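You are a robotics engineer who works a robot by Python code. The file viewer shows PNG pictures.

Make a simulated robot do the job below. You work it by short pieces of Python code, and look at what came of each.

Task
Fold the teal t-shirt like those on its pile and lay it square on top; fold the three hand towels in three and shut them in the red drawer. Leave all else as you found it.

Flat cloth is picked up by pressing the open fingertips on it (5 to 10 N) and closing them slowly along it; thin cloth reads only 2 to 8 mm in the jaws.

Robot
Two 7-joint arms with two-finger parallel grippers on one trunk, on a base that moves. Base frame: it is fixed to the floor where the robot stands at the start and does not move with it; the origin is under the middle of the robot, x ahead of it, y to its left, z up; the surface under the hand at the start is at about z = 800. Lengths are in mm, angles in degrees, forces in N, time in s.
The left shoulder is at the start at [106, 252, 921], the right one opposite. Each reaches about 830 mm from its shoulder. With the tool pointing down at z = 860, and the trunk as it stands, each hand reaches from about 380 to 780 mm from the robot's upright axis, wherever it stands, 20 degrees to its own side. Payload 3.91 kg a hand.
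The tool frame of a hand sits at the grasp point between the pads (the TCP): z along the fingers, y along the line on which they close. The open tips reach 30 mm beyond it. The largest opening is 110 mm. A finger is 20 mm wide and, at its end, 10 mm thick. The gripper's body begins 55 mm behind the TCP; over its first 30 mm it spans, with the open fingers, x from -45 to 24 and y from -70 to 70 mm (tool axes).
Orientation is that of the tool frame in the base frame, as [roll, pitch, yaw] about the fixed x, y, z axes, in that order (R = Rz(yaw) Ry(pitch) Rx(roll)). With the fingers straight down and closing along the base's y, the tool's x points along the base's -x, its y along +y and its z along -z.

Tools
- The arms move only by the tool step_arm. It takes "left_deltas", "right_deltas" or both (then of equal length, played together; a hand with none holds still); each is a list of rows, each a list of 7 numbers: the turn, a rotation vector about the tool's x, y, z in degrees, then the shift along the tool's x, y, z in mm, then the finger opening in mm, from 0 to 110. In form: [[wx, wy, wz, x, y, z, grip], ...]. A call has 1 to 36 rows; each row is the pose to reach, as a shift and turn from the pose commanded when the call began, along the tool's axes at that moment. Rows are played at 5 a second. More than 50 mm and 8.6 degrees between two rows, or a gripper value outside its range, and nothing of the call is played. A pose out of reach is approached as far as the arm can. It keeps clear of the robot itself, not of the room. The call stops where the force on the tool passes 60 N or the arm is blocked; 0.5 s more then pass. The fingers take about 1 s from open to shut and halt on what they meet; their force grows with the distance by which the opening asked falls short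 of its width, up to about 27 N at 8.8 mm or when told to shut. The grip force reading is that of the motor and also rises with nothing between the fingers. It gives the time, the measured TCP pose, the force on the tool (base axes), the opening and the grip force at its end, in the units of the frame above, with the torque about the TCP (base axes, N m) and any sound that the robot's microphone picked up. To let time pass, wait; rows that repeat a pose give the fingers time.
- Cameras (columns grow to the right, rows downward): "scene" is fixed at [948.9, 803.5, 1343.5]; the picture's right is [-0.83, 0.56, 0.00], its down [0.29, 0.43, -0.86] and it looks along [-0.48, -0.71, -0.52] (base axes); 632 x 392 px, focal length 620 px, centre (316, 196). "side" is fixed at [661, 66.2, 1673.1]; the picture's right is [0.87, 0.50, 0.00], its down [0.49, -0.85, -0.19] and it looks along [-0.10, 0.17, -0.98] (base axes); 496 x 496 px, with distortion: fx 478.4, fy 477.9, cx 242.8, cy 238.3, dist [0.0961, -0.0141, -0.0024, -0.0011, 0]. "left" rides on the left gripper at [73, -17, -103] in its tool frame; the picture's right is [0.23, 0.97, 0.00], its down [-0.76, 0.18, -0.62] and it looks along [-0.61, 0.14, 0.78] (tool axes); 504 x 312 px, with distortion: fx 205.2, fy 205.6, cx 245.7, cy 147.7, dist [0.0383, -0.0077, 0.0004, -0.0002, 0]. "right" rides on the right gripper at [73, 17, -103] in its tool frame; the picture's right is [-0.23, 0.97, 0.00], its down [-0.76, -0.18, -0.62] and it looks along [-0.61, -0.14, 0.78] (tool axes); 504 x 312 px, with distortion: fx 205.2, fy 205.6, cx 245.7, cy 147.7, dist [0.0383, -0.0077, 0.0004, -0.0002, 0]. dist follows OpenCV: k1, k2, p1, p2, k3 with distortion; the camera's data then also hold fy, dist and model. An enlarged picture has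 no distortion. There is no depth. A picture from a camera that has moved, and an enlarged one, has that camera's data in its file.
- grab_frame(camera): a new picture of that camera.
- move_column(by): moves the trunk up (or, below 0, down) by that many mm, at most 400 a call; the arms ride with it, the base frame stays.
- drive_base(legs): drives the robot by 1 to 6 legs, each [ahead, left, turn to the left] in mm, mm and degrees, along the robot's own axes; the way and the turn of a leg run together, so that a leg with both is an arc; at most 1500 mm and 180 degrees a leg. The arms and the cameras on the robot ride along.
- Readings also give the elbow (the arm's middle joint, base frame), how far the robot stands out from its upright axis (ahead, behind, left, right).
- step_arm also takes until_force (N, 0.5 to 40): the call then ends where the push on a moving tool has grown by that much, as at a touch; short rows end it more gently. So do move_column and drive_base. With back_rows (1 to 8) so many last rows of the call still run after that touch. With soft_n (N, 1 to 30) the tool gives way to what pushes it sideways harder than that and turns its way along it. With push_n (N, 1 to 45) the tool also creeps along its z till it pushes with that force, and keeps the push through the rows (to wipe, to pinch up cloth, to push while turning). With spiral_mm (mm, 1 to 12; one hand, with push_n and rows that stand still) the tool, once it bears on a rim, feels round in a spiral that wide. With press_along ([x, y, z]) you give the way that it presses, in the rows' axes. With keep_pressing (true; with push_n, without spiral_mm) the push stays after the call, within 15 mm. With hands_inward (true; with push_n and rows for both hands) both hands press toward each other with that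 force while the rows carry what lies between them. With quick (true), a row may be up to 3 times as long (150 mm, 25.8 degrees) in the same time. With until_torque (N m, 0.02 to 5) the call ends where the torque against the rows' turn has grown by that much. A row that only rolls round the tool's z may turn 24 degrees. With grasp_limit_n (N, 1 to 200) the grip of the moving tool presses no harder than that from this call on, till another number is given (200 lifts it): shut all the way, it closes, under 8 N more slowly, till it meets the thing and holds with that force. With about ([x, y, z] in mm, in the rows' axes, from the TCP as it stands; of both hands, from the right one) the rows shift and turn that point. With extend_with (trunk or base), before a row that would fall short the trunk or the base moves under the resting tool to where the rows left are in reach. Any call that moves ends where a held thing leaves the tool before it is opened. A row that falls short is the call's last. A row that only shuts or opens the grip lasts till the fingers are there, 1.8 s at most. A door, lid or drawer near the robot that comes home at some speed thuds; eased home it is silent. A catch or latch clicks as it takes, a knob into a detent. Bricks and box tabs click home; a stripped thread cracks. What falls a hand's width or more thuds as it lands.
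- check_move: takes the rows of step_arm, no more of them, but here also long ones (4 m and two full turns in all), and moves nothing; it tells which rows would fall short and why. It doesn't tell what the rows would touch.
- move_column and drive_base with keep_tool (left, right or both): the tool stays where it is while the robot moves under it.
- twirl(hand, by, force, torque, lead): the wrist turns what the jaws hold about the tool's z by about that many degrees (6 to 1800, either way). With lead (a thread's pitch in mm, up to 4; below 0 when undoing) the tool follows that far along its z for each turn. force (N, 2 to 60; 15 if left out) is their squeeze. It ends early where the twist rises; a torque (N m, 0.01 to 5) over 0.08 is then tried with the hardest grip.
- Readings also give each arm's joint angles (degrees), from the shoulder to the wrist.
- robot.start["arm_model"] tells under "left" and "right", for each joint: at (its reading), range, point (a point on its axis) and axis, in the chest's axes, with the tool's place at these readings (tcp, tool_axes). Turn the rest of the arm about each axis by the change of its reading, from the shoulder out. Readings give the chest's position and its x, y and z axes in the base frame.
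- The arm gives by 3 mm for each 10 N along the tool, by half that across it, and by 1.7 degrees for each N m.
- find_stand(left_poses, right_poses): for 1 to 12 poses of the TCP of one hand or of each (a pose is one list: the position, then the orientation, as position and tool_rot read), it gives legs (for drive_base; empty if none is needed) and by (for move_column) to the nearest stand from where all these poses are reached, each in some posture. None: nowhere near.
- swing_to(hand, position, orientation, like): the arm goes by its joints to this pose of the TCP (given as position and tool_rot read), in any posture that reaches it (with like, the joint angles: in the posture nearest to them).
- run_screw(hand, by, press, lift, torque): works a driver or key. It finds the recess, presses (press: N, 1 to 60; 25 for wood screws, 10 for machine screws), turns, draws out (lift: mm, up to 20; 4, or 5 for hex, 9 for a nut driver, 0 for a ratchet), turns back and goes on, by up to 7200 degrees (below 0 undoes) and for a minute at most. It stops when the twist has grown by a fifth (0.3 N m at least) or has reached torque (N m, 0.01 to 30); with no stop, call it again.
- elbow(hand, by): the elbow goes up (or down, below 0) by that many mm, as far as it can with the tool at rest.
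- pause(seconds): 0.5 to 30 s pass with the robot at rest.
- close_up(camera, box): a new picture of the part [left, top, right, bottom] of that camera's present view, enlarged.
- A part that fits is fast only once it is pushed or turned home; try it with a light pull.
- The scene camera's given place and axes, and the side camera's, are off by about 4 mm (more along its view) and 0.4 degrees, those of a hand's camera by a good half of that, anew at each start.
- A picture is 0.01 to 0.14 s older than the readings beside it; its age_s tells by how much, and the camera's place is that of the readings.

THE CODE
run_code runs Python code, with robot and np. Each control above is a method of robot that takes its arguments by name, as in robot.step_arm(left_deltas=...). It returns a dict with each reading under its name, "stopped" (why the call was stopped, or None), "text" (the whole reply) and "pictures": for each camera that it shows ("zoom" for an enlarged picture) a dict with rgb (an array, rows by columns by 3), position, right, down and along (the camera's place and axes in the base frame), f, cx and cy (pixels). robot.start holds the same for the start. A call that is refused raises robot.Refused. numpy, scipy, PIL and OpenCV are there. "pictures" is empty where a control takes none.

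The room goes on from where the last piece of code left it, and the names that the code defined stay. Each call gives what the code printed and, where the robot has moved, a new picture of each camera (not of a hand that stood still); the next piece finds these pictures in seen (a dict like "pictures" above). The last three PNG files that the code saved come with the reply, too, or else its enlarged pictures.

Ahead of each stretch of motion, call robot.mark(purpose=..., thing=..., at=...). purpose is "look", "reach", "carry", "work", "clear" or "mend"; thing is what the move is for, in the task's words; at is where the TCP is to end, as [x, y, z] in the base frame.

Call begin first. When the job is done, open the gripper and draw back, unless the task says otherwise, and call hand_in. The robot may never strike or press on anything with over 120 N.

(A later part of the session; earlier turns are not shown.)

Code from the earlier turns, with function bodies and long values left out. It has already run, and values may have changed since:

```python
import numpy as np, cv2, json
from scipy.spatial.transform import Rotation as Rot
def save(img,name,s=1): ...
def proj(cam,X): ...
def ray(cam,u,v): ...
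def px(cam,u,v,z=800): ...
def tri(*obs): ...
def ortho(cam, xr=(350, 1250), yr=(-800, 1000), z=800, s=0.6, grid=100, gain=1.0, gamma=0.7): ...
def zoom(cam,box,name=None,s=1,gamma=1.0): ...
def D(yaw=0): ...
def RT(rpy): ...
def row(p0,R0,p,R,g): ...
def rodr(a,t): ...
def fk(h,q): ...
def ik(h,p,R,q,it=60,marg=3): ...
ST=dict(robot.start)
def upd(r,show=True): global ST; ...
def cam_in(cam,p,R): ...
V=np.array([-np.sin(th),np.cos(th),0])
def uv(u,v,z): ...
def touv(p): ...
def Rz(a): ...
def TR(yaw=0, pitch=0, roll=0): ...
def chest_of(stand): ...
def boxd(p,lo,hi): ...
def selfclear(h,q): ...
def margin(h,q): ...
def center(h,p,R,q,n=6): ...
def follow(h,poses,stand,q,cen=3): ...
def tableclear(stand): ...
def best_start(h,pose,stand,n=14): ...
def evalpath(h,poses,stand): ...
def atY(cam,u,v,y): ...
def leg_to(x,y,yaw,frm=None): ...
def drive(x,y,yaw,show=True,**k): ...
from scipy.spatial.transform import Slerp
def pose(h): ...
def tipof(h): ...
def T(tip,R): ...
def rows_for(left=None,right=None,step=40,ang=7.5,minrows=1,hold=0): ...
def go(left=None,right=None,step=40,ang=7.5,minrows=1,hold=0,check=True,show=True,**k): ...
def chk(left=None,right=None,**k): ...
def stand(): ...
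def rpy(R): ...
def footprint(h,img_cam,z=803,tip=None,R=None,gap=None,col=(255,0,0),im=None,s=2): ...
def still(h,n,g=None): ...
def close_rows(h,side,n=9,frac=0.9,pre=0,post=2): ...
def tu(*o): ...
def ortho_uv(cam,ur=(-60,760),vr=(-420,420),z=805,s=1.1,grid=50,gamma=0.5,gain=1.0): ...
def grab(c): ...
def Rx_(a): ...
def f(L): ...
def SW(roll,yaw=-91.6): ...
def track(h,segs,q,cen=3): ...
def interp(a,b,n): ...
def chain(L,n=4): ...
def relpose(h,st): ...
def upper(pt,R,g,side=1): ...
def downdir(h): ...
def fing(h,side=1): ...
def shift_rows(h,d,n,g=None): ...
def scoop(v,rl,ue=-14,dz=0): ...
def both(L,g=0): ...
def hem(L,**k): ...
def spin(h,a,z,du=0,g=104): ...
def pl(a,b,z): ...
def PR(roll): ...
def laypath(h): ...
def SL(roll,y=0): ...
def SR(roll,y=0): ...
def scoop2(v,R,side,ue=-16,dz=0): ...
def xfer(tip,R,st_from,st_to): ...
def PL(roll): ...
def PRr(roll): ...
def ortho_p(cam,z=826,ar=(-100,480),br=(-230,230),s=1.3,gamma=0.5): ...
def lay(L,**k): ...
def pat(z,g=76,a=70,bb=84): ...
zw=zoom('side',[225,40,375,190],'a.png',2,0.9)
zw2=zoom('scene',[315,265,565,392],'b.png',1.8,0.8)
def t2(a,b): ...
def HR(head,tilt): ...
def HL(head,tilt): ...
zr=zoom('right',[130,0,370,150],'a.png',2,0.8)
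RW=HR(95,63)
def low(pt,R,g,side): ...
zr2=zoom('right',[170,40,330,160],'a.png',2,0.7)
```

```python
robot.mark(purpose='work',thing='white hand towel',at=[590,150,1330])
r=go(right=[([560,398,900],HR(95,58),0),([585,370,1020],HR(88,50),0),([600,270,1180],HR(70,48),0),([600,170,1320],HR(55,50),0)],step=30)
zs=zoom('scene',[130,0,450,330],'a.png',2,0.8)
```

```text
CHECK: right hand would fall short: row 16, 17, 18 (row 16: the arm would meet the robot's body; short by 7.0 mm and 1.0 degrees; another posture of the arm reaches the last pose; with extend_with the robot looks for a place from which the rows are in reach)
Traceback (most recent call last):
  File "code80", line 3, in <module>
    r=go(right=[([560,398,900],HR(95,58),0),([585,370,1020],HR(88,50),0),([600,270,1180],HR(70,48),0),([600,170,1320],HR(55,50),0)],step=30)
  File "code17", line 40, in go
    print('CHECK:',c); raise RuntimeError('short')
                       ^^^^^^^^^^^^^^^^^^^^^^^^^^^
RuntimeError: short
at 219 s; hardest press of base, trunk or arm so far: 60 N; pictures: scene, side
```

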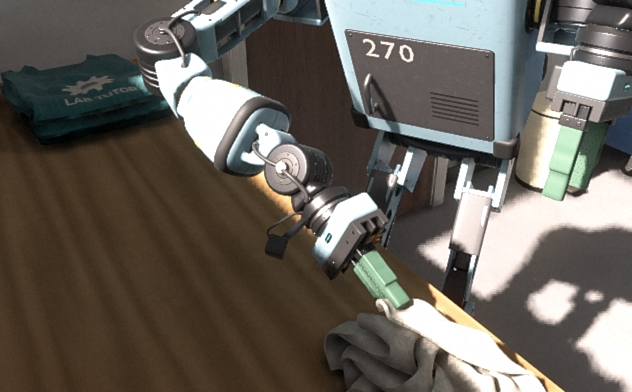

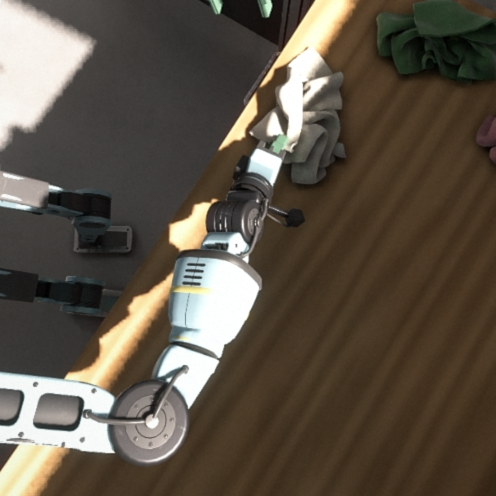

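```python
r=go(right=[([560,398,900],HR(95,58),0),([590,380,1020],HR(92,52),0),([625,310,1180],HR(86,52),0),([640,240,1320],HR(80,55),0)],step=30)
zs=zoom('scene',[130,0,450,330],'a.png',2,0.8)
```

```text
t 223.5 stopped: None
  left [412.4, 487.9, 1033.8] [165.1, -0.1, 105.0] F [0.3, 1.0, -0.2] gap 69.7 gf 0.0 q [135, 65, -90, 119, 93, -88, -49] elb [82.9, 586.0, 1160.1]
  right [635.2, 215.9, 1337.0] [-125.1, -0.2, -9.9] F [-0.1, 0.2, -1.3] gap 4.4 gf 26.8 q [154, 30, -82, 84, 111, -63, -79] elb [586.1, -205.1, 1293.2]
  base [131.1, -0.1, 27.4] chest [173.8, 23.6, 1123.1] bow 28.8 travel [-378.0, 137.0]
at 224 s; hardest press of base, trunk or arm so far: 60 N; pictures: scene, right, side, a.png
```

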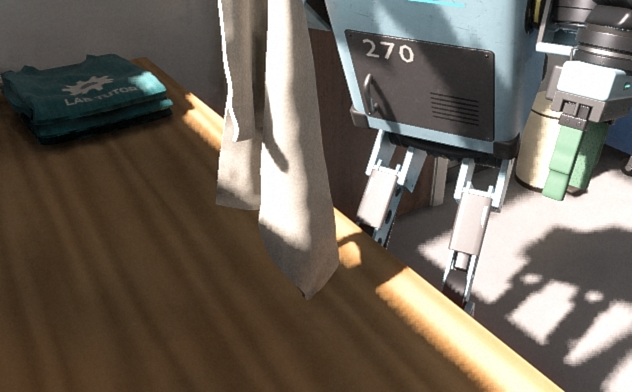

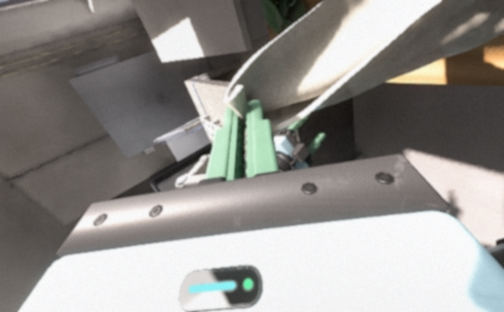

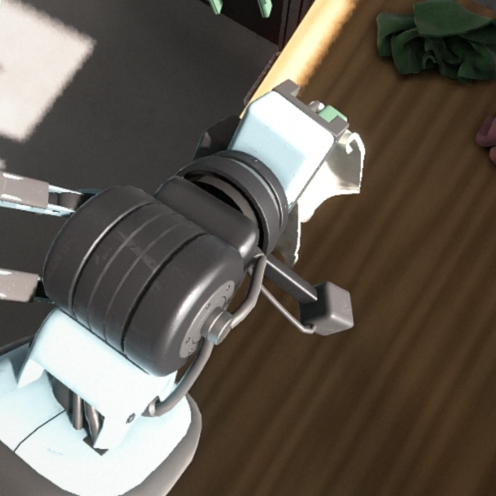

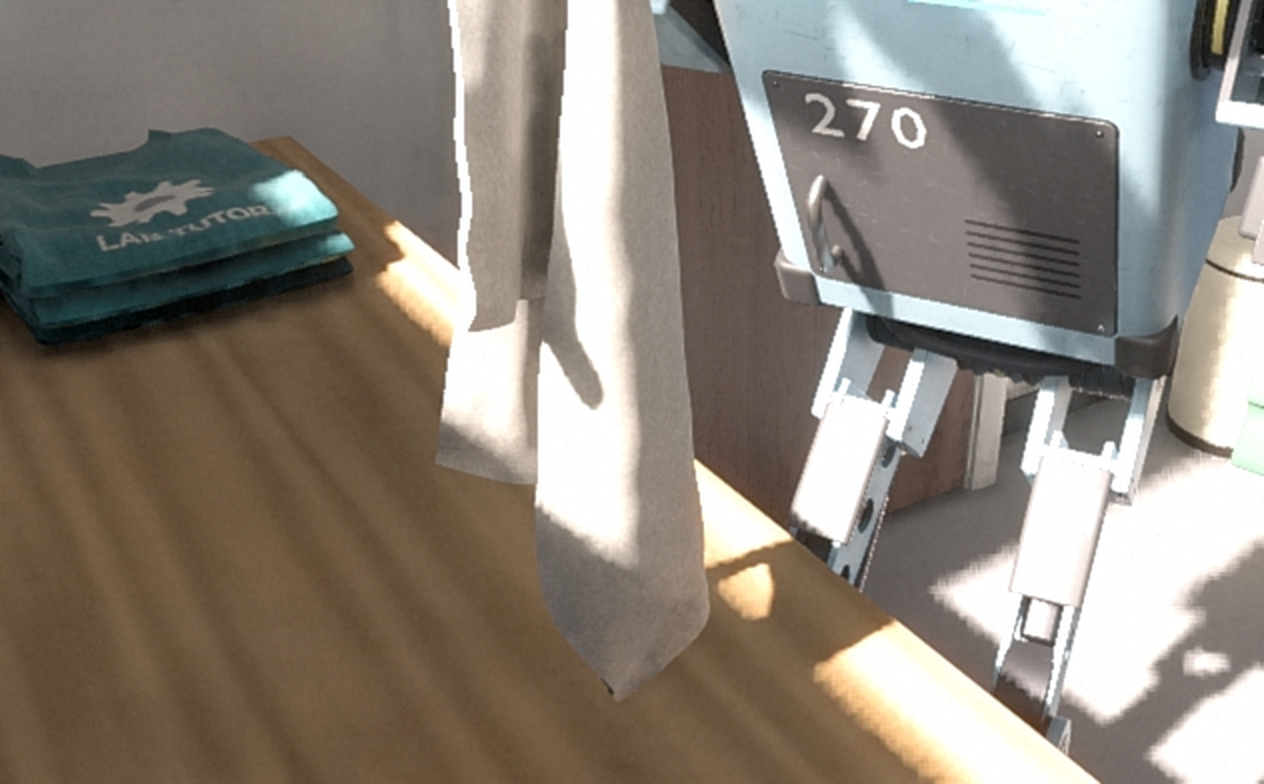

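```python
cl=grab('left'); save(255*(cl['rgb']/255.)**0.7,'a.png',2)
zt=zoom('side',[270,90,420,290],'b.png',2,0.9)
def atplane(cam,u,v,p0,n):
    d=ray(cam,u,v); t=(np.array(p0,float)-cam['position'])@n/(d@n); return np.round(cam['position']+t*d)
n=np.array([0.48,0.87,0])
for p in [(468,330),(438,462),(618,700),(520,298),(535,483)]: print(p,atplane(zs,p[0]/2,p[1]/2,[640,250,0],n))
print(tipof('right'))
```

```text
(468, 330) [ 684.  226. 1038.]
(438, 462) [702. 216. 967.]
(618, 700) [628. 257. 808.]
(520, 298) [ 662.  238. 1054.]
(535, 483) [661. 238. 952.]
[ 639.5  240.1 1319.7]
at 227 s; hardest press of base, trunk or arm so far: 60 N; pictures: a.png, b.png
```

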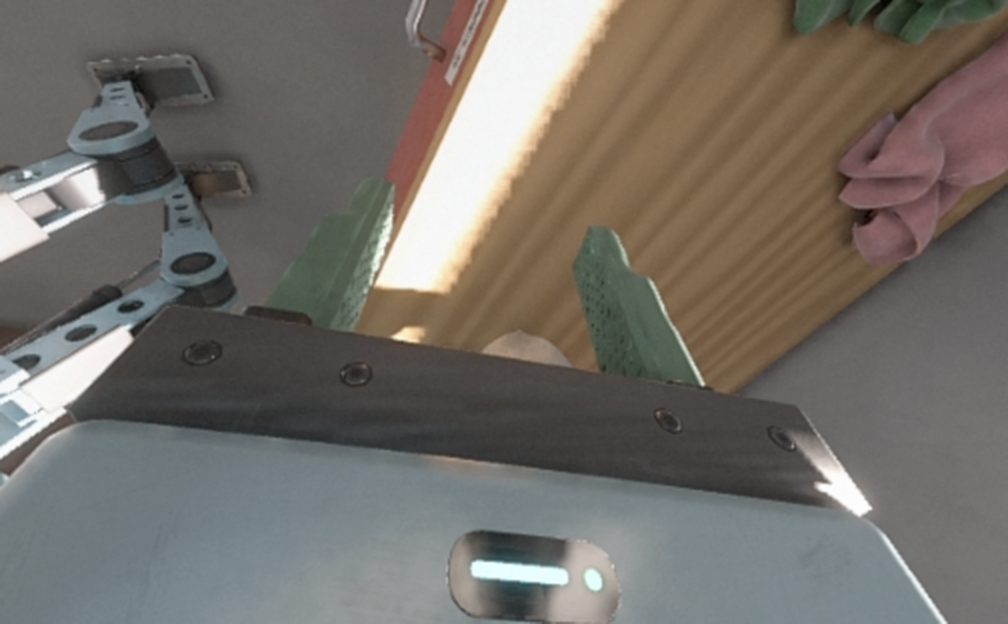

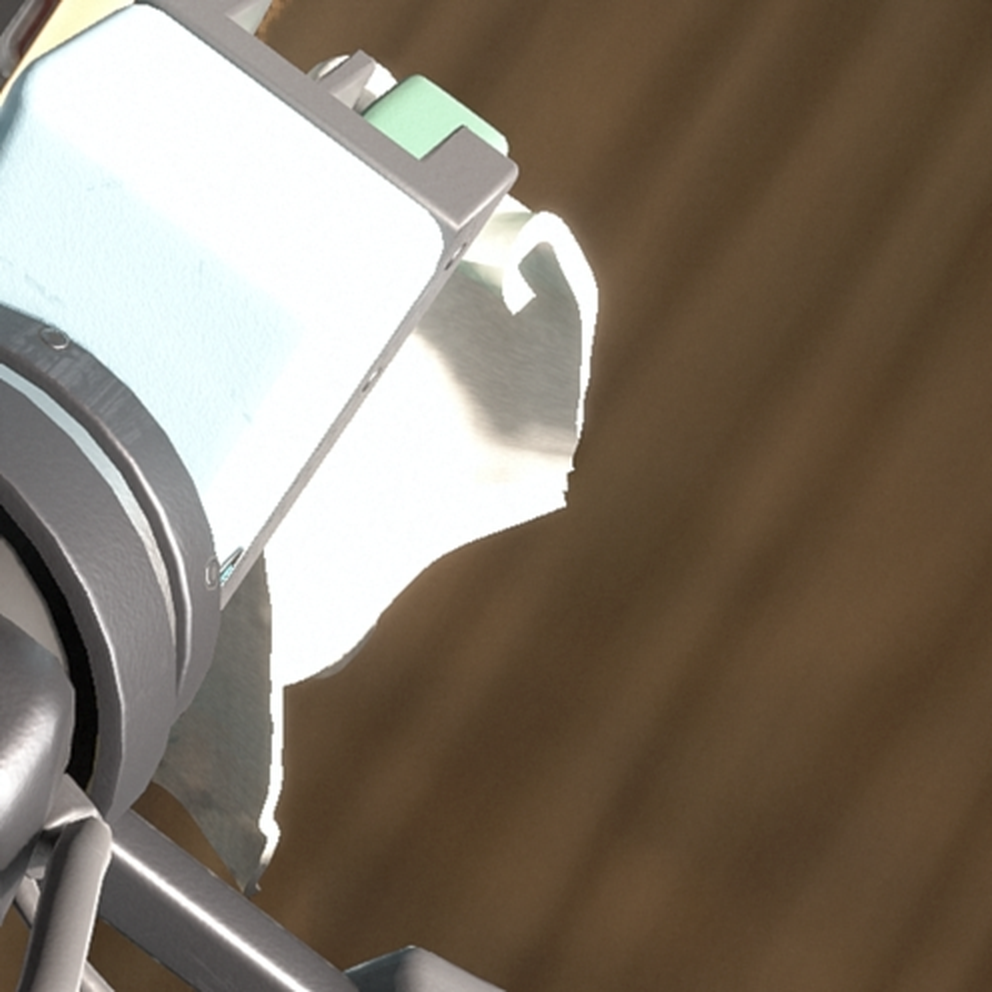

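```python
for a in [(565,505),(255,888)]:
    for b in [(468,330),(438,462)]:
        X,e=tri((zt,a[0]/2,a[1]/2),(zs,b[0]/2,b[1]/2)); print(a,b,X,e,round(np.linalg.norm(X-tipof('right'))))
zs2=zoom('scene',[190,60,310,230],'a.png',2,0.9)
```

```text
(565, 505) (468, 330) [ 707.6  292.9 1073.1] [6.9, 6.9] 261
(565, 505) (438, 462) [ 721.4  308.  1023.3] [18.1, 18.1] 315
(255, 888) (468, 330) [ 673.4  180.4 1016. ] [8.8, 8.8] 311
(255, 888) (438, 462) [686.7 187.  947.8] [3.3, 3.3] 379
at 229 s; hardest press of base, trunk or arm so far: 60 N; pictures: a.png
```

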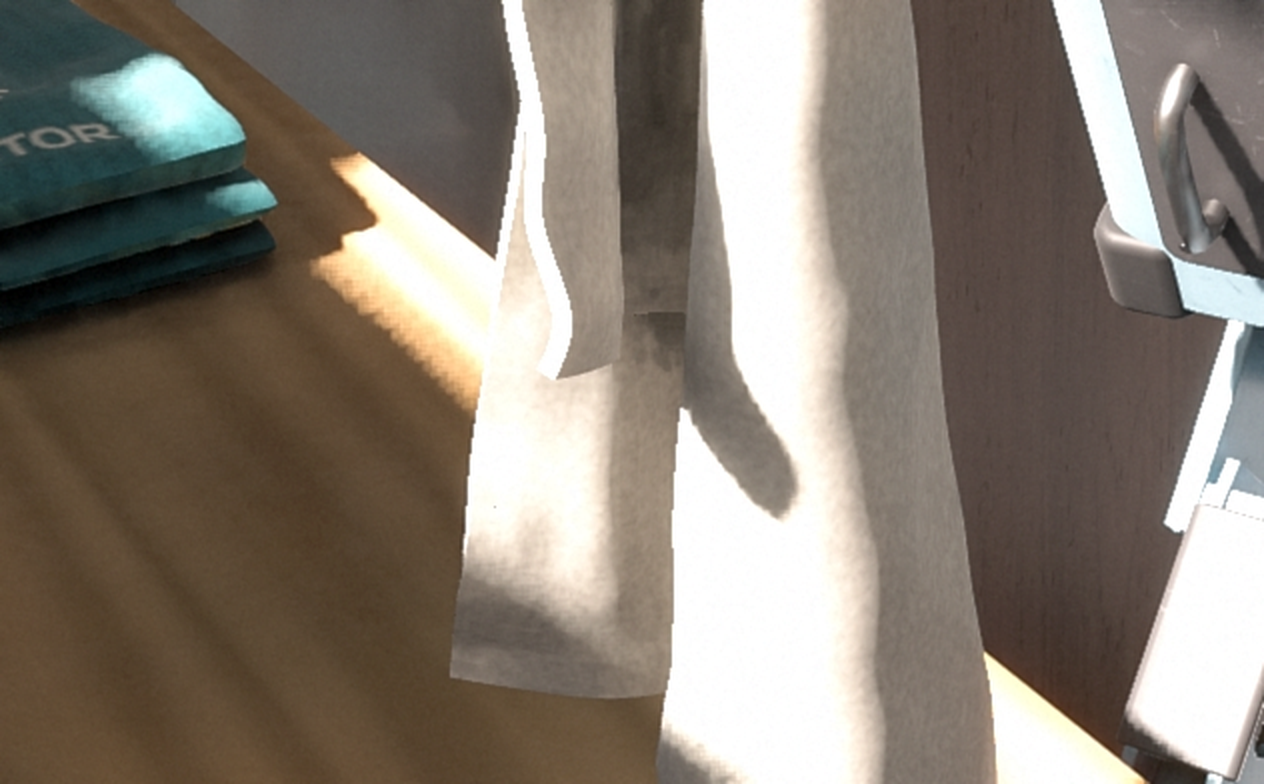

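```python
def allsol(h,tip,R,st,n=0):
    cp,cR=chest_of(st); pc=cR.T@(T(tip,R)-cp); Rc=cR.T@R.as_matrix(); out=[]
    for j5,j6 in ((90,-70),(10,-60),(-90,70)):
        for j7 in (-130,0,130):
            q,e,a,_=ik(h,pc,Rc,[125,25,-100,95,j5,j6,j7])
            if e<2 and a<1:
                q=center(h,pc,Rc,q,6)
                if not any(abs(q-x).max()<25 for x in out): out.append(q)
    return [np.round(q).astype(int).tolist()+[round(selfclear(h,q))] for q in out]
def RY(a): return Rot.from_rotvec(np.radians(-a)*V)   # a>0: tips lean away from the robot
for phi in (30,55,80):
  for tip,roll,st in (([520,-20,1230],0,(-50,100,0)),([520,-20,1230],25,(-50,100,0)),([720,-20,950],0,(100,100,0)),([580,-20,825],55,(100,100,0))):
    print(phi,tip,roll,allsol('right',tip,RY(roll)*TR(-91.6,-phi),st))
```

```text
30 [520, -20, 1230] 0 [[148, 26, -86, 59, 128, -97, 136, 163], [155, 26, -101, 59, -40, 92, -49, 159]]
30 [520, -20, 1230] 25 [[145, 38, -79, 86, 109, -80, 140, 179], [144, 37, -77, 86, -72, 81, -40, 179]]
30 [720, -20, 950] 0 [[123, 32, -94, 72, 118, -71, 127, 179], [133, 30, -111, 72, -48, 63, -58, 175], [118, 32, -85, 72, -69, 75, -51, 182]]
30 [580, -20, 825] 55 [[113, 51, -125, 132, -12, -49, -152, 153], [47, 48, -48, 132, 13, -49, 148, 140], [26, 20, -18, 132, -156, 61, -73, 129]]
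55 [520, -20, 1230] 0 [[137, 38, -77, 71, 138, -80, 134, 183], [144, 39, -90, 71, -33, 76, -51, 185]]
55 [520, -20, 1230] 25 [[138, 47, -79, 88, 129, -62, 123, 195], [144, 47, -87, 88, -45, 59, -60, 197]]
55 [720, -20, 950] 0 [[131, 36, -120, 72, -13, 54, -87, 182], [110, 39, -83, 72, 133, -63, 111, 195], [104, 38, -72, 72, -55, 67, -66, 199]]
55 [580, -20, 825] 55 [[84, 63, -91, 118, -40, -3, -139, 193], [89, 62, -97, 118, 115, 5, 66, 193], [77, 63, -83, 118, 42, -3, 137, 192], [108, 59, -120, 118, -78, -14, -94, 194], [67, 61, -70, 118, -107, 7, -78, 190], [77, 63, -83, 118, -138, 3, -44, 192]]
80 [520, -20, 1230] 0 [[115, 43, -56, 80, 142, -66, 130, 195], [152, 45, -116, 80, 10, 59, -81, 196], [112, 42, -51, 80, -42, 68, -48, 195], [127, 47, -76, 80, -22, 61, -60, 196]]
80 [520, -20, 1230] 25 [[150, 48, -112, 85, 5, 52, -103, 200], [115, 46, -58, 85, 142, -59, 106, 199], [114, 45, -56, 85, -40, 60, -72, 199], [161, 44, -131, 85, -158, -54, 65, 200]]
80 [720, -20, 950] 0 [[120, 37, -119, 66, 16, 61, -113, 188], [89, 36, -58, 66, 141, -67, 97, 206], [127, 33, -133, 66, -151, -64, 60, 182], [98, 39, -77, 66, -22, 63, -92, 205]]
80 [580, -20, 825] 55 [[56, 50, -52, 96, -34, 44, -155, 209], [53, 49, -48, 96, 142, -45, 28, 207], [109, 51, -127, 96, -144, -44, -27, 215], [107, 52, -124, 96, 33, 43, 155, 217]]
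at 229 s; hardest press of base, trunk or arm so far: 60 N; pictures: none, as the robot has not moved
```

```python
robot.mark(purpose='work',thing='white hand towel',at=[510,-230,1340])
r=drive(-45,-135,-1.6)
t0=tipof('right'); print(t0)
def ORI(yaw,lean_head,lean): # hand yaw as in TR, then tips lean toward a heading
    ax=Rz(lean_head).apply([0,-1,0]); return Rot.from_rotvec(np.radians(lean)*ax)*TR(yaw)
y0=80+90+(stand()[2]-27.4)
tgt=np.array([510,-235,1320.])
W=[]
for k,(fr,ln) in enumerate([(0.1,38),(0.25,22),(0.4,15),(0.55,15),(0.7,22),(0.85,35),(1.0,50)]):
    W.append((t0+(tgt-t0)*fr,ORI(y0+(-91.6-y0)*fr,55+33*fr,ln),0))
chk(right=W,ang=8.0)
print(len(rows_for(right=W,ang=8.0)['right_deltas']))
```

```text
t 231.3 stopped: None
  left [437.1, 152.4, 1034.5] [165.1, -0.1, 76.0] F [0.2, 0.3, -1.1] gap 69.7 gf 0.1 q [135, 65, -90, 119, 93, -88, -49] elb [197.9, 399.0, 1159.8]
  right [499.2, -193.5, 1337.3] [-124.9, -0.3, -38.9] F [-0.2, 0.3, -1.0] gap 4.4 gf 27.0 q [154, 30, -82, 84, 111, -63, -79] elb [253.1, -536.8, 1292.9]
  base [-51.5, -135.5, -1.6] chest [3.0, -137.7, 1123.4] bow 28.7 travel [-378.0, 136.0]
[ 514.7 -174.4 1320.1]
35 right hand would fall short: row 13, 14, 15, 16, 17, 18, 19, 20, 21, 22, 23, 24, 25, 26, 27, 28, 29, 30, 31, 32, 33, 34, 35 (row 13: the arm would meet the robot's body; short by 1.0 mm and 4.0 degrees; another posture of the arm reaches the last pose; with extend_with the robot looks for a place from which the rows are in reach)
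35
at 232 s; hardest press of base, trunk or arm so far: 60 N; pictures: scene, right, left, side
```

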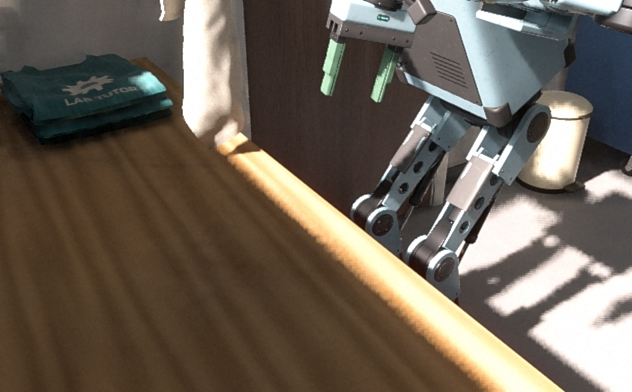

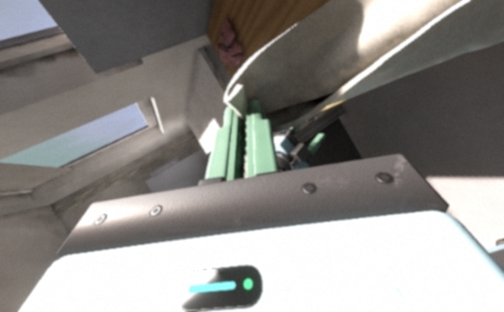

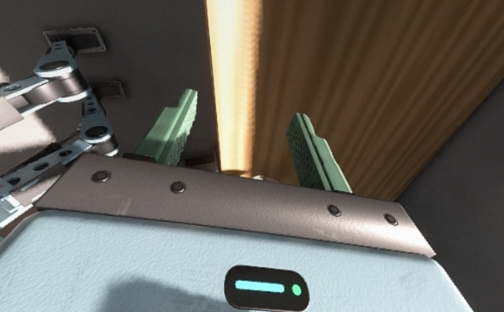

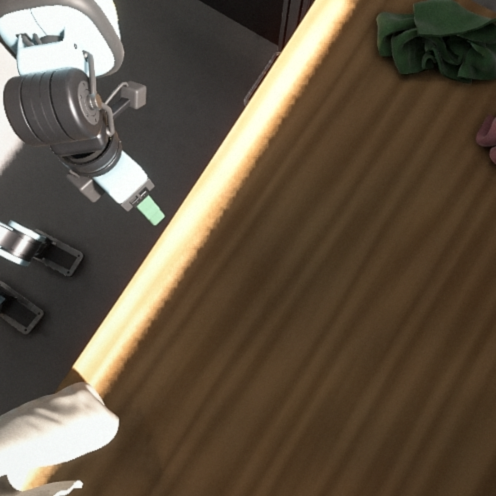

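```python
import inspect
for c in ['scene','side','left','right']:
    grab(c)
print(list(seen.keys()))
```

```text
['scene', 'right', 'left', 'side']
at 235 s; hardest press of base, trunk or arm so far: 60 N; pictures: none, as the robot has not moved
```

```python
from PIL import Image
import cv2
def sheet(name='sheet.png',g=0.8):
    ims=[]
    for c in ['scene','side','left','right']:
        a=np.array(seen[c]['rgb']).astype(np.uint8)
        a=(255*(a/255.)**g).astype(np.uint8)
        ims.append(a)
    W=1264;H=496+392
    out=np.zeros((H+100,W,3),np.uint8)
    out[:392,:632]=ims[0]; out[:496,640:640+496]=ims[1]
    out[500:812,:504]=ims[2]; out[500:812,640:640+504]=ims[3]
    Image.fromarray(out[:820]).save(name)
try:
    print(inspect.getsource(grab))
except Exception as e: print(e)
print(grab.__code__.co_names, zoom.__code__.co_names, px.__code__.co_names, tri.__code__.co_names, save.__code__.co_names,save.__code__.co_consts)
sheet()
```

```text
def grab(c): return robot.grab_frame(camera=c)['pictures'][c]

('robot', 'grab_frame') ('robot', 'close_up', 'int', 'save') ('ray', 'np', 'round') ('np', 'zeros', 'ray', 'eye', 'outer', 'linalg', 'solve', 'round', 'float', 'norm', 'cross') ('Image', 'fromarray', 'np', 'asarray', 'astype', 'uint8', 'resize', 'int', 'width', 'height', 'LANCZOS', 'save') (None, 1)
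at 235 s; hardest press of base, trunk or arm so far: 60 N; pictures: sheet.png
```

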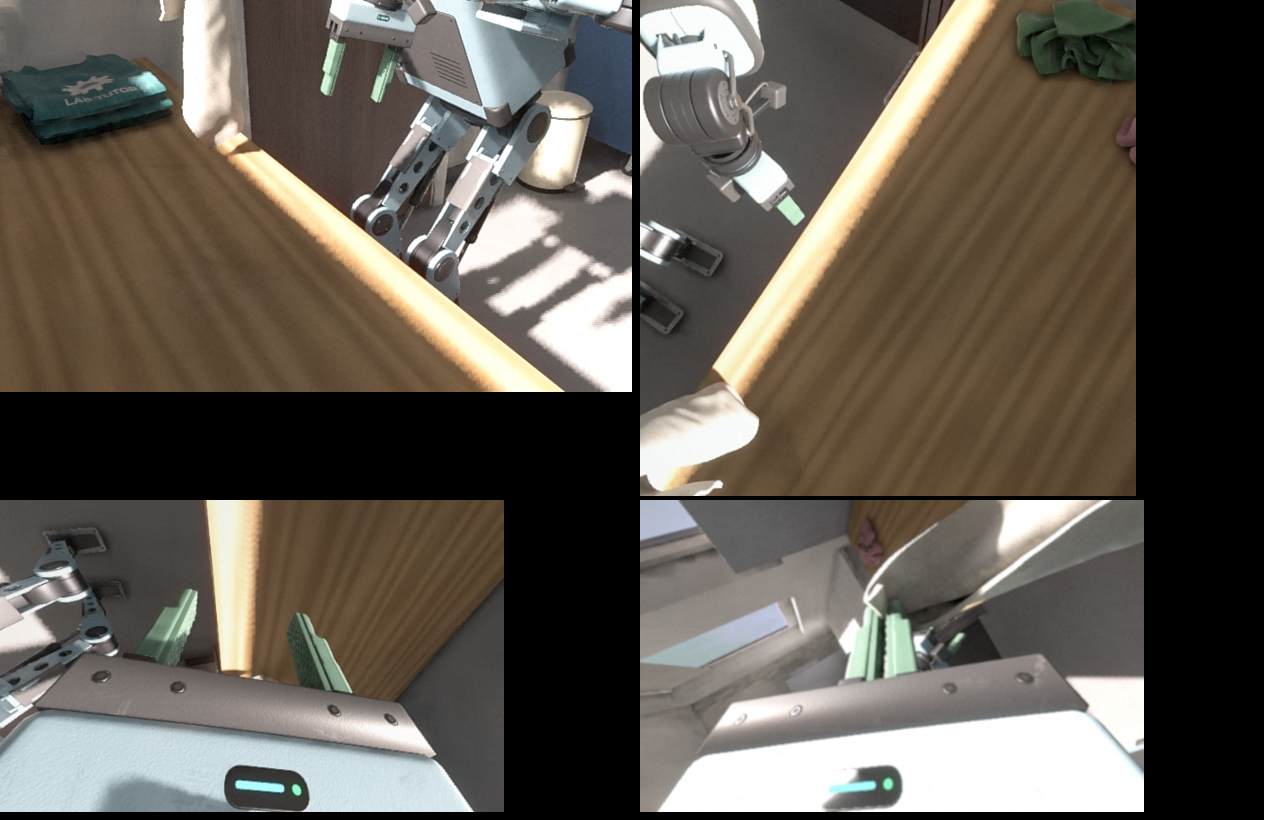

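```python
am=robot.start['arm_model']['right']
print([ (j['range']) for j in am['joints']] if 'joints' in am else am)
p0=tipof('right'); R0=pose('right')[1]
print(p0, R0.apply([0,0,1]), R0.apply([1,0,0]))
def path(lean_mid,z,dx,dy,yaw_end=-91.6,lean_end=50,lh_end=88.4):
    W=[]
    for s in (0.25,0.5,0.75,1.0):
        yaw=141+(yaw_end-141)*s
        lean=np.interp(s,[0,0.25,0.75,1],[55,lean_mid,lean_mid,lean_end])
        lh=51+(lh_end-51)*s
        W.append((p0+np.array([dx,dy,z-1320])*min(1,s*2),ORI(yaw,lh,lean),0))
    return W
for a in [(50,1320,0,0),(40,1320,0,0),(40,1320,40,0),(35,1300,0,0),(30,1300,0,-40)]:
    print(a); chk(right=path(*a),ang=8.2)
```

```text
{'at': [163.02, 21.48, -79.95, 88.13, -58.28, 111.22, -104.15], 'range': [[-66.0, 170.0], [-23.0, 147.0], [-147.0, 147.0], [2.0, 144.0], [-164.0, 164.0], [-115.0, 115.0], [-172.0, 172.0]], 'point': [[20.0, -182.0, 0.0], [20.0, -252.0, 0.0], [47.1, -288.6, 88.9], [108.6, -346.4, 308.1], [111.6, -269.4, 376.1], [100.6, -80.6, 464.8], [136.2, -80.9, 422.9]], 'axis': [[0.0, -1.0, 0.0], [0.9564, 0.0, -0.292], [0.2717, -0.3662, 0.89], [-0.9604, -0.1623, 0.2264], [-0.0526, 0.9038, 0.4247], [-0.7377, 0.2514, -0.6266], [0.6465, -0.0043, -0.7629]], 'slides': [False, False, False, False, False, False, False], 'tcp': [223.5, -81.4, 319.9], 'tool_axes': [[-0.7629, 0.0072, -0.6465], [0.0083, 1.0, 0.0014], [0.6465, -0.0043, -0.7629]]}
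[ 514.7 -174.4 1320.1] [ 0.51735649  0.63639637 -0.57213803] [ 0.77823248 -0.62795445  0.00523596]
(50, 1320, 0, 0)
34 right hand would fall short: row 24, 25, 26, 27, 28, 29, 30, 31, 32, 33, 34 (row 24: joint 7 at its end (1 is at the shoulder); short by 2.0 mm and 93.0 degrees; another posture of the arm reaches the last pose; with extend_with the robot looks for a place from which the rows are in reach)
(40, 1320, 0, 0)
34 right hand would fall short: row 25, 26, 27, 28, 29, 30, 31, 32, 33, 34 (row 25: joint 7 at its end (1 is at the shoulder); short by 2.0 mm and 90.0 degrees; another posture of the arm reaches the last pose; with extend_with the robot looks for a place from which the rows are in reach)
(40, 1320, 40, 0)
34 right hand would fall short: row 25, 26, 27, 28, 29, 30, 31, 32, 33, 34 (row 25: joint 7 at its end (1 is at the shoulder); short by 1.0 mm and 97.0 degrees; another posture of the arm reaches the last pose; with extend_with the robot looks for a place from which the rows are in reach)
(35, 1300, 0, 0)
34 right hand would fall short: row 25, 26, 27, 28, 29, 30, 31, 32, 33, 34 (row 25: joint 7 at its end (1 is at the shoulder); short by 1.0 mm and 90.0 degrees; another posture of the arm reaches the last pose; with extend_with the robot looks for a place from which the rows are in reach)
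(30, 1300, 0, -40)
34 right hand would fall short: row 25, 26, 27, 28, 29, 30, 31, 32, 33, 34 (row 25: joint 7 at its end (1 is at the shoulder); short by 0.0 mm and 93.0 degrees; another posture of the arm reaches the last pose; with extend_with the robot looks for a place from which the rows are in reach)
at 239 s; hardest press of base, trunk or arm so far: 60 N; pictures: scene, side
```

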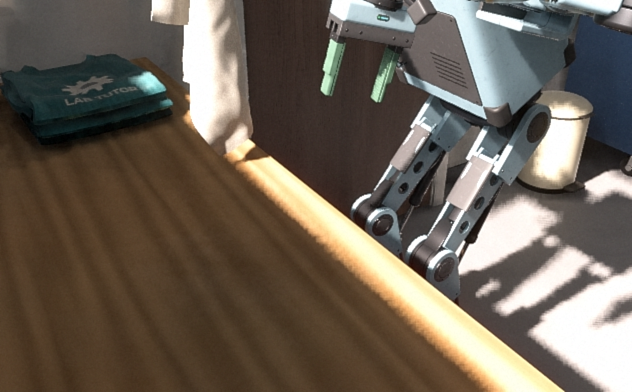

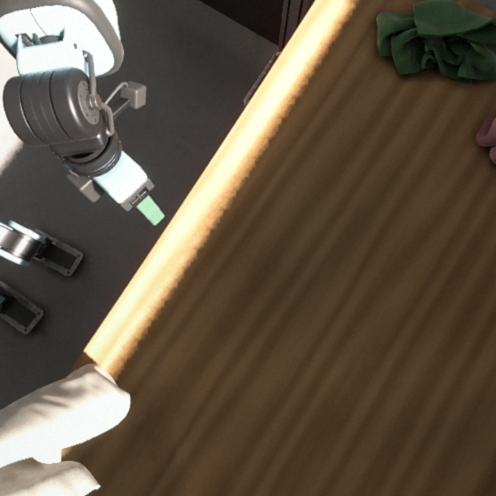

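```python
q0=np.array(ST['right_joint angles']);st=stand();print(st,q0)
def trace(h,W,st,q,n=4,cen=3,p0=None):
    L=[pose(h) if p0 is None else p0]+[(T(t,R),R) for t,R,g in W]
    C=chain(L,n)
    w,mg,cl,qs=follow(h,C,st,np.array(q,float),cen)
    cp,cR=chest_of(st)
    for i,qq in enumerate(qs):
        if i%n==0 or i==len(qs)-1: print('  ',i,np.round(qq).astype(int).tolist(),'clr',round(selfclear(h,qq)),'elb',np.round(cR@fk(h,qq)[2][3]+cp))
    print('  err',round(w),'marg',round(mg),'clear',round(cl))
    return qs[-1]
trace('right',path(40,1320,0,0),st,q0)
print('ccw')
W=[(p0,ORI(141+(268.4-141)*s,51+37.4*s,55-5*s),0) for s in (0.25,0.5,0.75,1)]
trace('right',W,st,q0)
print(allsol('right',p0,TR(-91.6,-50),st))
print(allsol('right',[515,-174,1230],TR(-91.6,-50),st))
print(allsol('right',[515,-174,950],TR(-91.6,-50),st))
```

```text
(-51.5, -135.5, -1.6) [154.2  29.9 -81.9  83.8 110.7 -62.8 -79.3]
   0 [148, 29, -74, 83, 105, -67, -79] clr 152 elb [ 263. -532. 1276.]
   4 [147, 16, -65, 61, 107, -91, -28] clr 126 elb [ 285. -465. 1284.]
   8 [147, 15, -65, 54, 111, -93, 28] clr 119 elb [ 288. -455. 1284.]
   12 [148, 12, -67, 46, 118, -97, 83] clr 108 elb [ 288. -438. 1290.]
   16 [144, 15, -65, 46, 126, -93, 141] clr 122 elb [ 297. -455. 1269.]
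  err 0 marg 18 clear 107
ccw
   0 [148, 29, -74, 83, 105, -67, -79] clr 152 elb [ 263. -532. 1276.]
   4 [139, 24, -59, 76, 102, -78, -112] clr 153 elb [ 292. -510. 1241.]
   8 [136, 20, -52, 68, 105, -85, -146] clr 153 elb [ 304. -489. 1231.]
   12 [123, 7, -20, 66, 83, -106, -169] clr 145 elb [ 334. -429. 1169.]
  err 52 marg 3 clear 136
[[147, 16, -74, 46, 134, -90, 139, 123], [154, 17, -92, 46, -30, 86, -47, 123], [144, 15, -65, 46, -54, 93, -39, 122]]
[[139, 25, -79, 67, 134, -77, 140, 168], [147, 26, -94, 67, -33, 72, -46, 163], [133, 24, -67, 67, -56, 82, -36, 169]]
[[139, 28, -127, 87, -13, 38, -79, 173], [117, 34, -92, 87, 126, -50, 127, 185], [115, 34, -89, 87, -57, 52, -51, 187]]
at 239 s; hardest press of base, trunk or arm so far: 60 N; pictures: none, as the robot has not moved
```

```python
_rows_for0=rows_for
def unwrap_rows(rr):
    out=[];prev=np.zeros(3)
    for r in rr:
        w=np.array(r[:3]);n=np.linalg.norm(w)
        if n>1e-6:
            alt=w*(1-360/n)
            if np.linalg.norm(alt-prev)<np.linalg.norm(w-prev): w=alt
        prev=w; out.append([float(x) for x in w]+list(r[3:]))
    return out
def rows_for(left=None,right=None,step=40,ang=7.5,minrows=1,hold=0):
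    return {k:unwrap_rows(v) for k,v in _rows_for0(left,right,step,ang,minrows,hold).items()}
for a in [(50,1320,0,0),(40,1320,0,0),(30,1320,0,0),(25,1320,-20,0)]:
    print(a); chk(right=path(*a),ang=8.2)
print(np.round(rows_for(right=path(40,1320,0,0),ang=8.2)['right_deltas'])[20:28])
```

```text
(50, 1320, 0, 0)
34 every row is in reach
(40, 1320, 0, 0)
34 every row is in reach
(30, 1320, 0, 0)
34 every row is in reach
(25, 1320, -20, 0)
34 every row is in reach
[[-26.  20. 152.   8.  -9.   2.   0.]
 [-26.  22. 160.   8.  -9.   3.   0.]
 [-27.  25. 167.   9.  -9.   3.   0.]
 [-28.  28. 174.   9.  -9.   3.   0.]
 [-28.  30. 182.   9.  -9.   3.   0.]
 [-30.  33. 188.  10.  -9.   3.   0.]
 [-32.  37. 195.  10.  -9.   3.   0.]
 [-34.  40. 201.  11.  -8.   3.   0.]]
at 242 s; hardest press of base, trunk or arm so far: 60 N; pictures: scene, side
```

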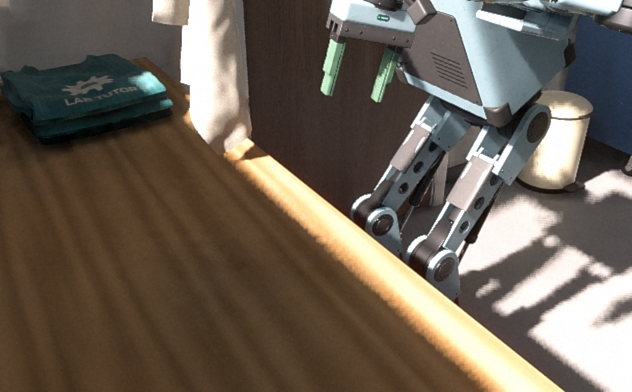

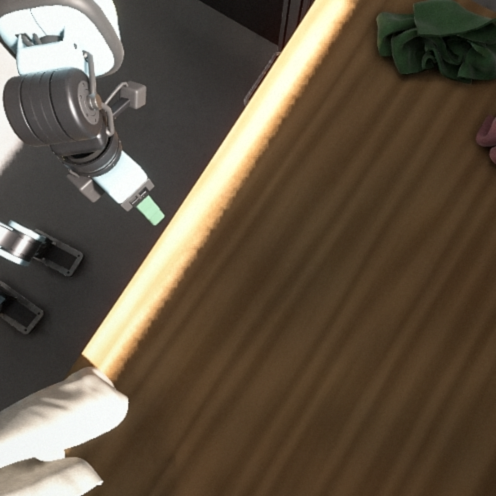

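```python
WR=path(32,1330,0,0,lean_end=42)
WL=[(np.array([455,75,1085.]),TR(-72,65),60)]
trace('left',WL,st,ST['left_joint angles'],n=6)
robot.mark(purpose='reach',thing='white hand towel (second corner)',at=[float(x) for x in T(WL[0][0],WL[0][1])])
# left rows spread over the whole spin
pL,RL=pose('left'); tl=tipof('left')
sl=Slerp([0,1],Rot.concatenate([RL,WL[0][1]]))
WL4=[(tl+(WL[0][0]-tl)*s,sl(s),70-10*s) for s in (0.1,0.4,0.75,1.0)]
r=go(left=WL4,right=WR,ang=8.2)
```

```text
0 [133, 64, -89, 117, 92, -89, -49] clr 174 elb [ 195.  396. 1160.]
   6 [105, 75, -64, 112, 132, -51, -44] clr 206 elb [ 141.  426. 1104.]
  err 0 marg 26 clear 174
t 250.3 stopped: None
  left [447.2, 101.5, 1096.8] [179.6, 65.0, 107.5] F [1.0, -0.3, -0.6] gap 60.7 gf 0.0 q [120, 78, -80, 114, 137, -48, -48] elb [139.0, 429.0, 1120.9]
  right [514.4, -193.4, 1352.3] [179.9, -42.1, 88.6] F [-0.1, 0.5, -0.9] gap 4.1 gf 26.7 q [155, 8, -87, 34, 141, -98, 134] elb [278.9, -417.0, 1313.9]
  base [-51.8, -135.7, -1.6] chest [3.4, -137.2, 1123.7] bow 28.7 travel [-378.0, 136.0]
at 250 s; hardest press of base, trunk or arm so far: 60 N; pictures: scene, right, left, side
```

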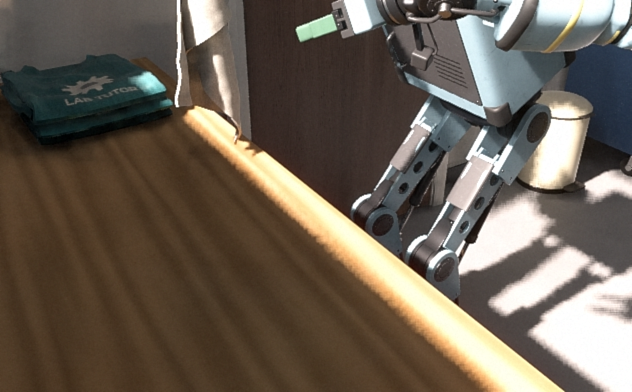

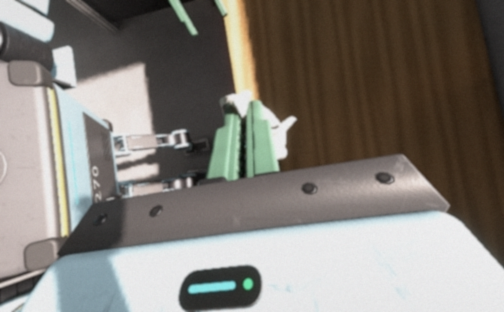

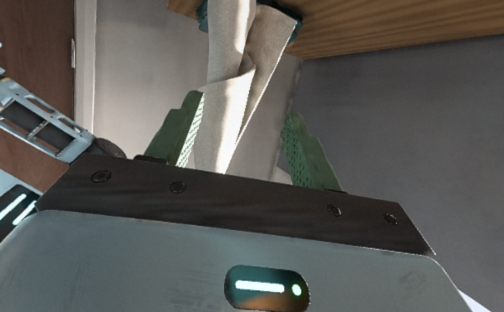

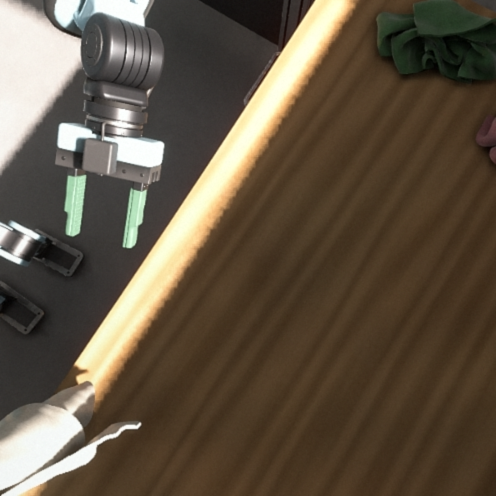

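```python
zl=zoom('left',[160,0,360,190],'zl.png',1,0.8)
zs=zoom('side',[0,340,156,496],'zs.png',1,1.3)
zc=zoom('scene',[130,0,330,160],'zc.png',1,1.0)
print(zl['rgb'].shape,zs['rgb'].shape,zc['rgb'].shape)
```

```text
(313, 504, 3) (496, 496, 3) (392, 632, 3)
at 254 s; hardest press of base, trunk or arm so far: 60 N; pictures: zl.png, zs.png, zc.png
```

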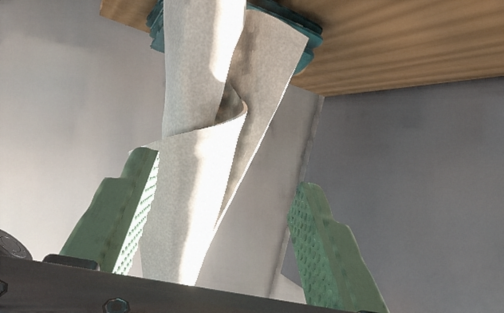

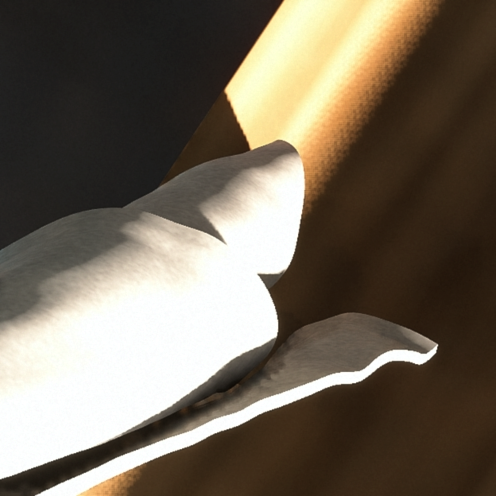

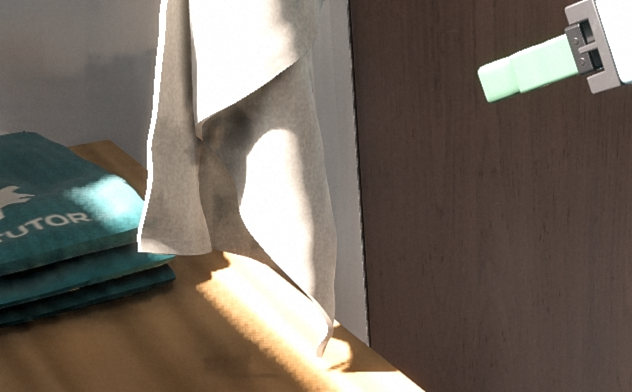

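```python
print('C2 fold',tri((zc,197,123),(zl,247,110)))
print('C2 tip',tri((zc,200,140),(zl,231,82)))
print('C3',tri((zc,138,251),(zl,308,38),(zs,437,350)))
print('C4',tri((zc,318,357),(zs,283,140)))
print('wrap',tri((zc,305,55),(zl,162,140)))
print('C2 edge up',tri((zc,190,0),(zl,222,195)))
print(tipof('right'))
zl2=zoom('left',[215,30,285,110],'zl2.png',1,1.3)
zc2=zoom('scene',[170,0,260,80],'zc2.png',1,1.5)
zr=zoom('right',[200,70,320,180],'zr.png',1,1.5)
```

```text
C2 fold (array([ 565.5, -160. , 1013.7]), [1.0, 1.0])
C2 tip (array([ 551.9, -192.4,  986.7]), [4.3, 4.3])
C3 (array([ 616.4, -150.8,  929.7]), [8.7, 6.3, 4.3])
C4 (array([ 490.4, -134.7,  828.2]), [9.7, 9.7])
wrap (array([ 479.1, -157. , 1057.2]), [8.9, 8.9])
C2 edge up (array([ 558.6, -157.5, 1104.5]), [7.9, 7.9])
[ 514.9 -173.3 1330. ]
at 255 s; hardest press of base, trunk or arm so far: 60 N; pictures: zl2.png, zc2.png, zr.png
```

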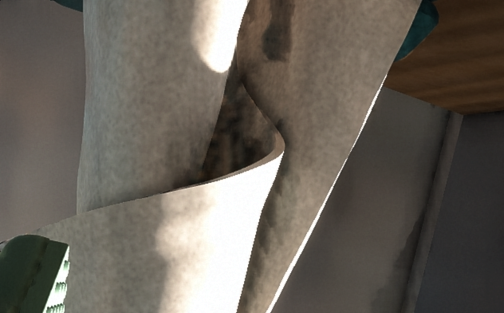

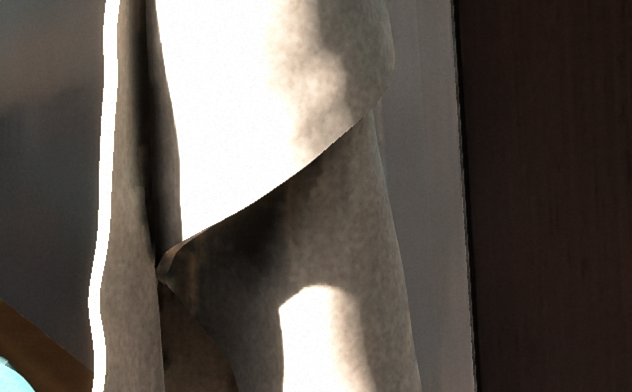

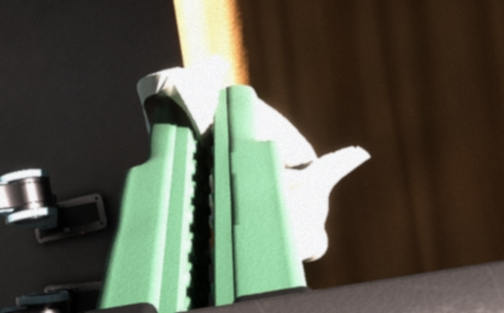

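```python
zl3=zoom('left',[170,60,260,180],'zl3.png',1.5,1.2)
zs3=zoom('side',[0,380,116,496],'zs3.png',1,2.0)
zc3=zoom('scene',[200,0,260,50],'zc3.png',1,2.0)
```

```text
at 255 s; hardest press of base, trunk or arm so far: 60 N; pictures: zl3.png, zs3.png, zc3.png
```

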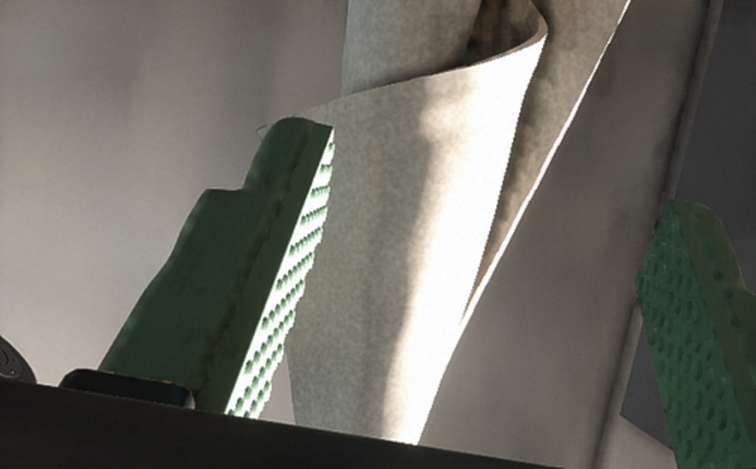

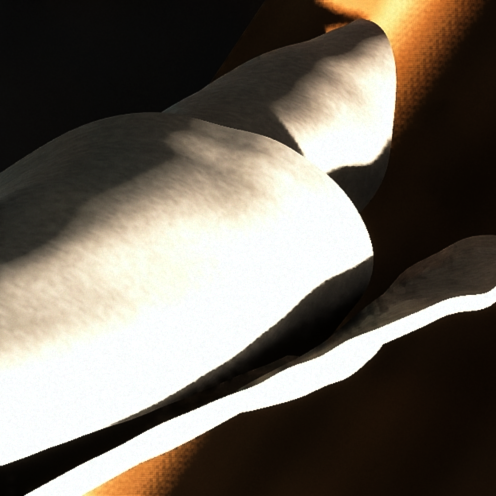

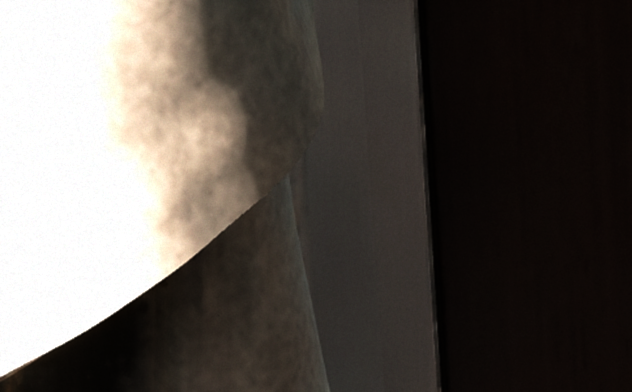

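```python
print('C2',tri((zl3,258/1.5,130/1.5),(zc3,322,110)))
print('C2b',tri((zl3,258/1.5,130/1.5),(zc3,322,70)))
for u,v in [(345,97),(400,85),(450,73)]:
    pass
print('edge',tri((zl3,345/1.5,97/1.5),(zc3,285,178)))
for v in (0,60,110):
    print(ray(zc3,322,v))
```

```text
C2 (array([ 452.8, -178.5, 1070.2]), [17.0, 17.0])
C2b (array([ 451.5, -183.6, 1073.9]), [12.9, 12.9])
edge (array([ 479.6, -155.1, 1056.1]), [7.7, 7.7])
[-0.43441918 -0.86964452 -0.23451736]
[-0.43249789 -0.86761486 -0.24533656]
[-0.43084522 -0.86582945 -0.25438505]
at 255 s; hardest press of base, trunk or arm so far: 60 N; pictures: none, as the robot has not moved
```

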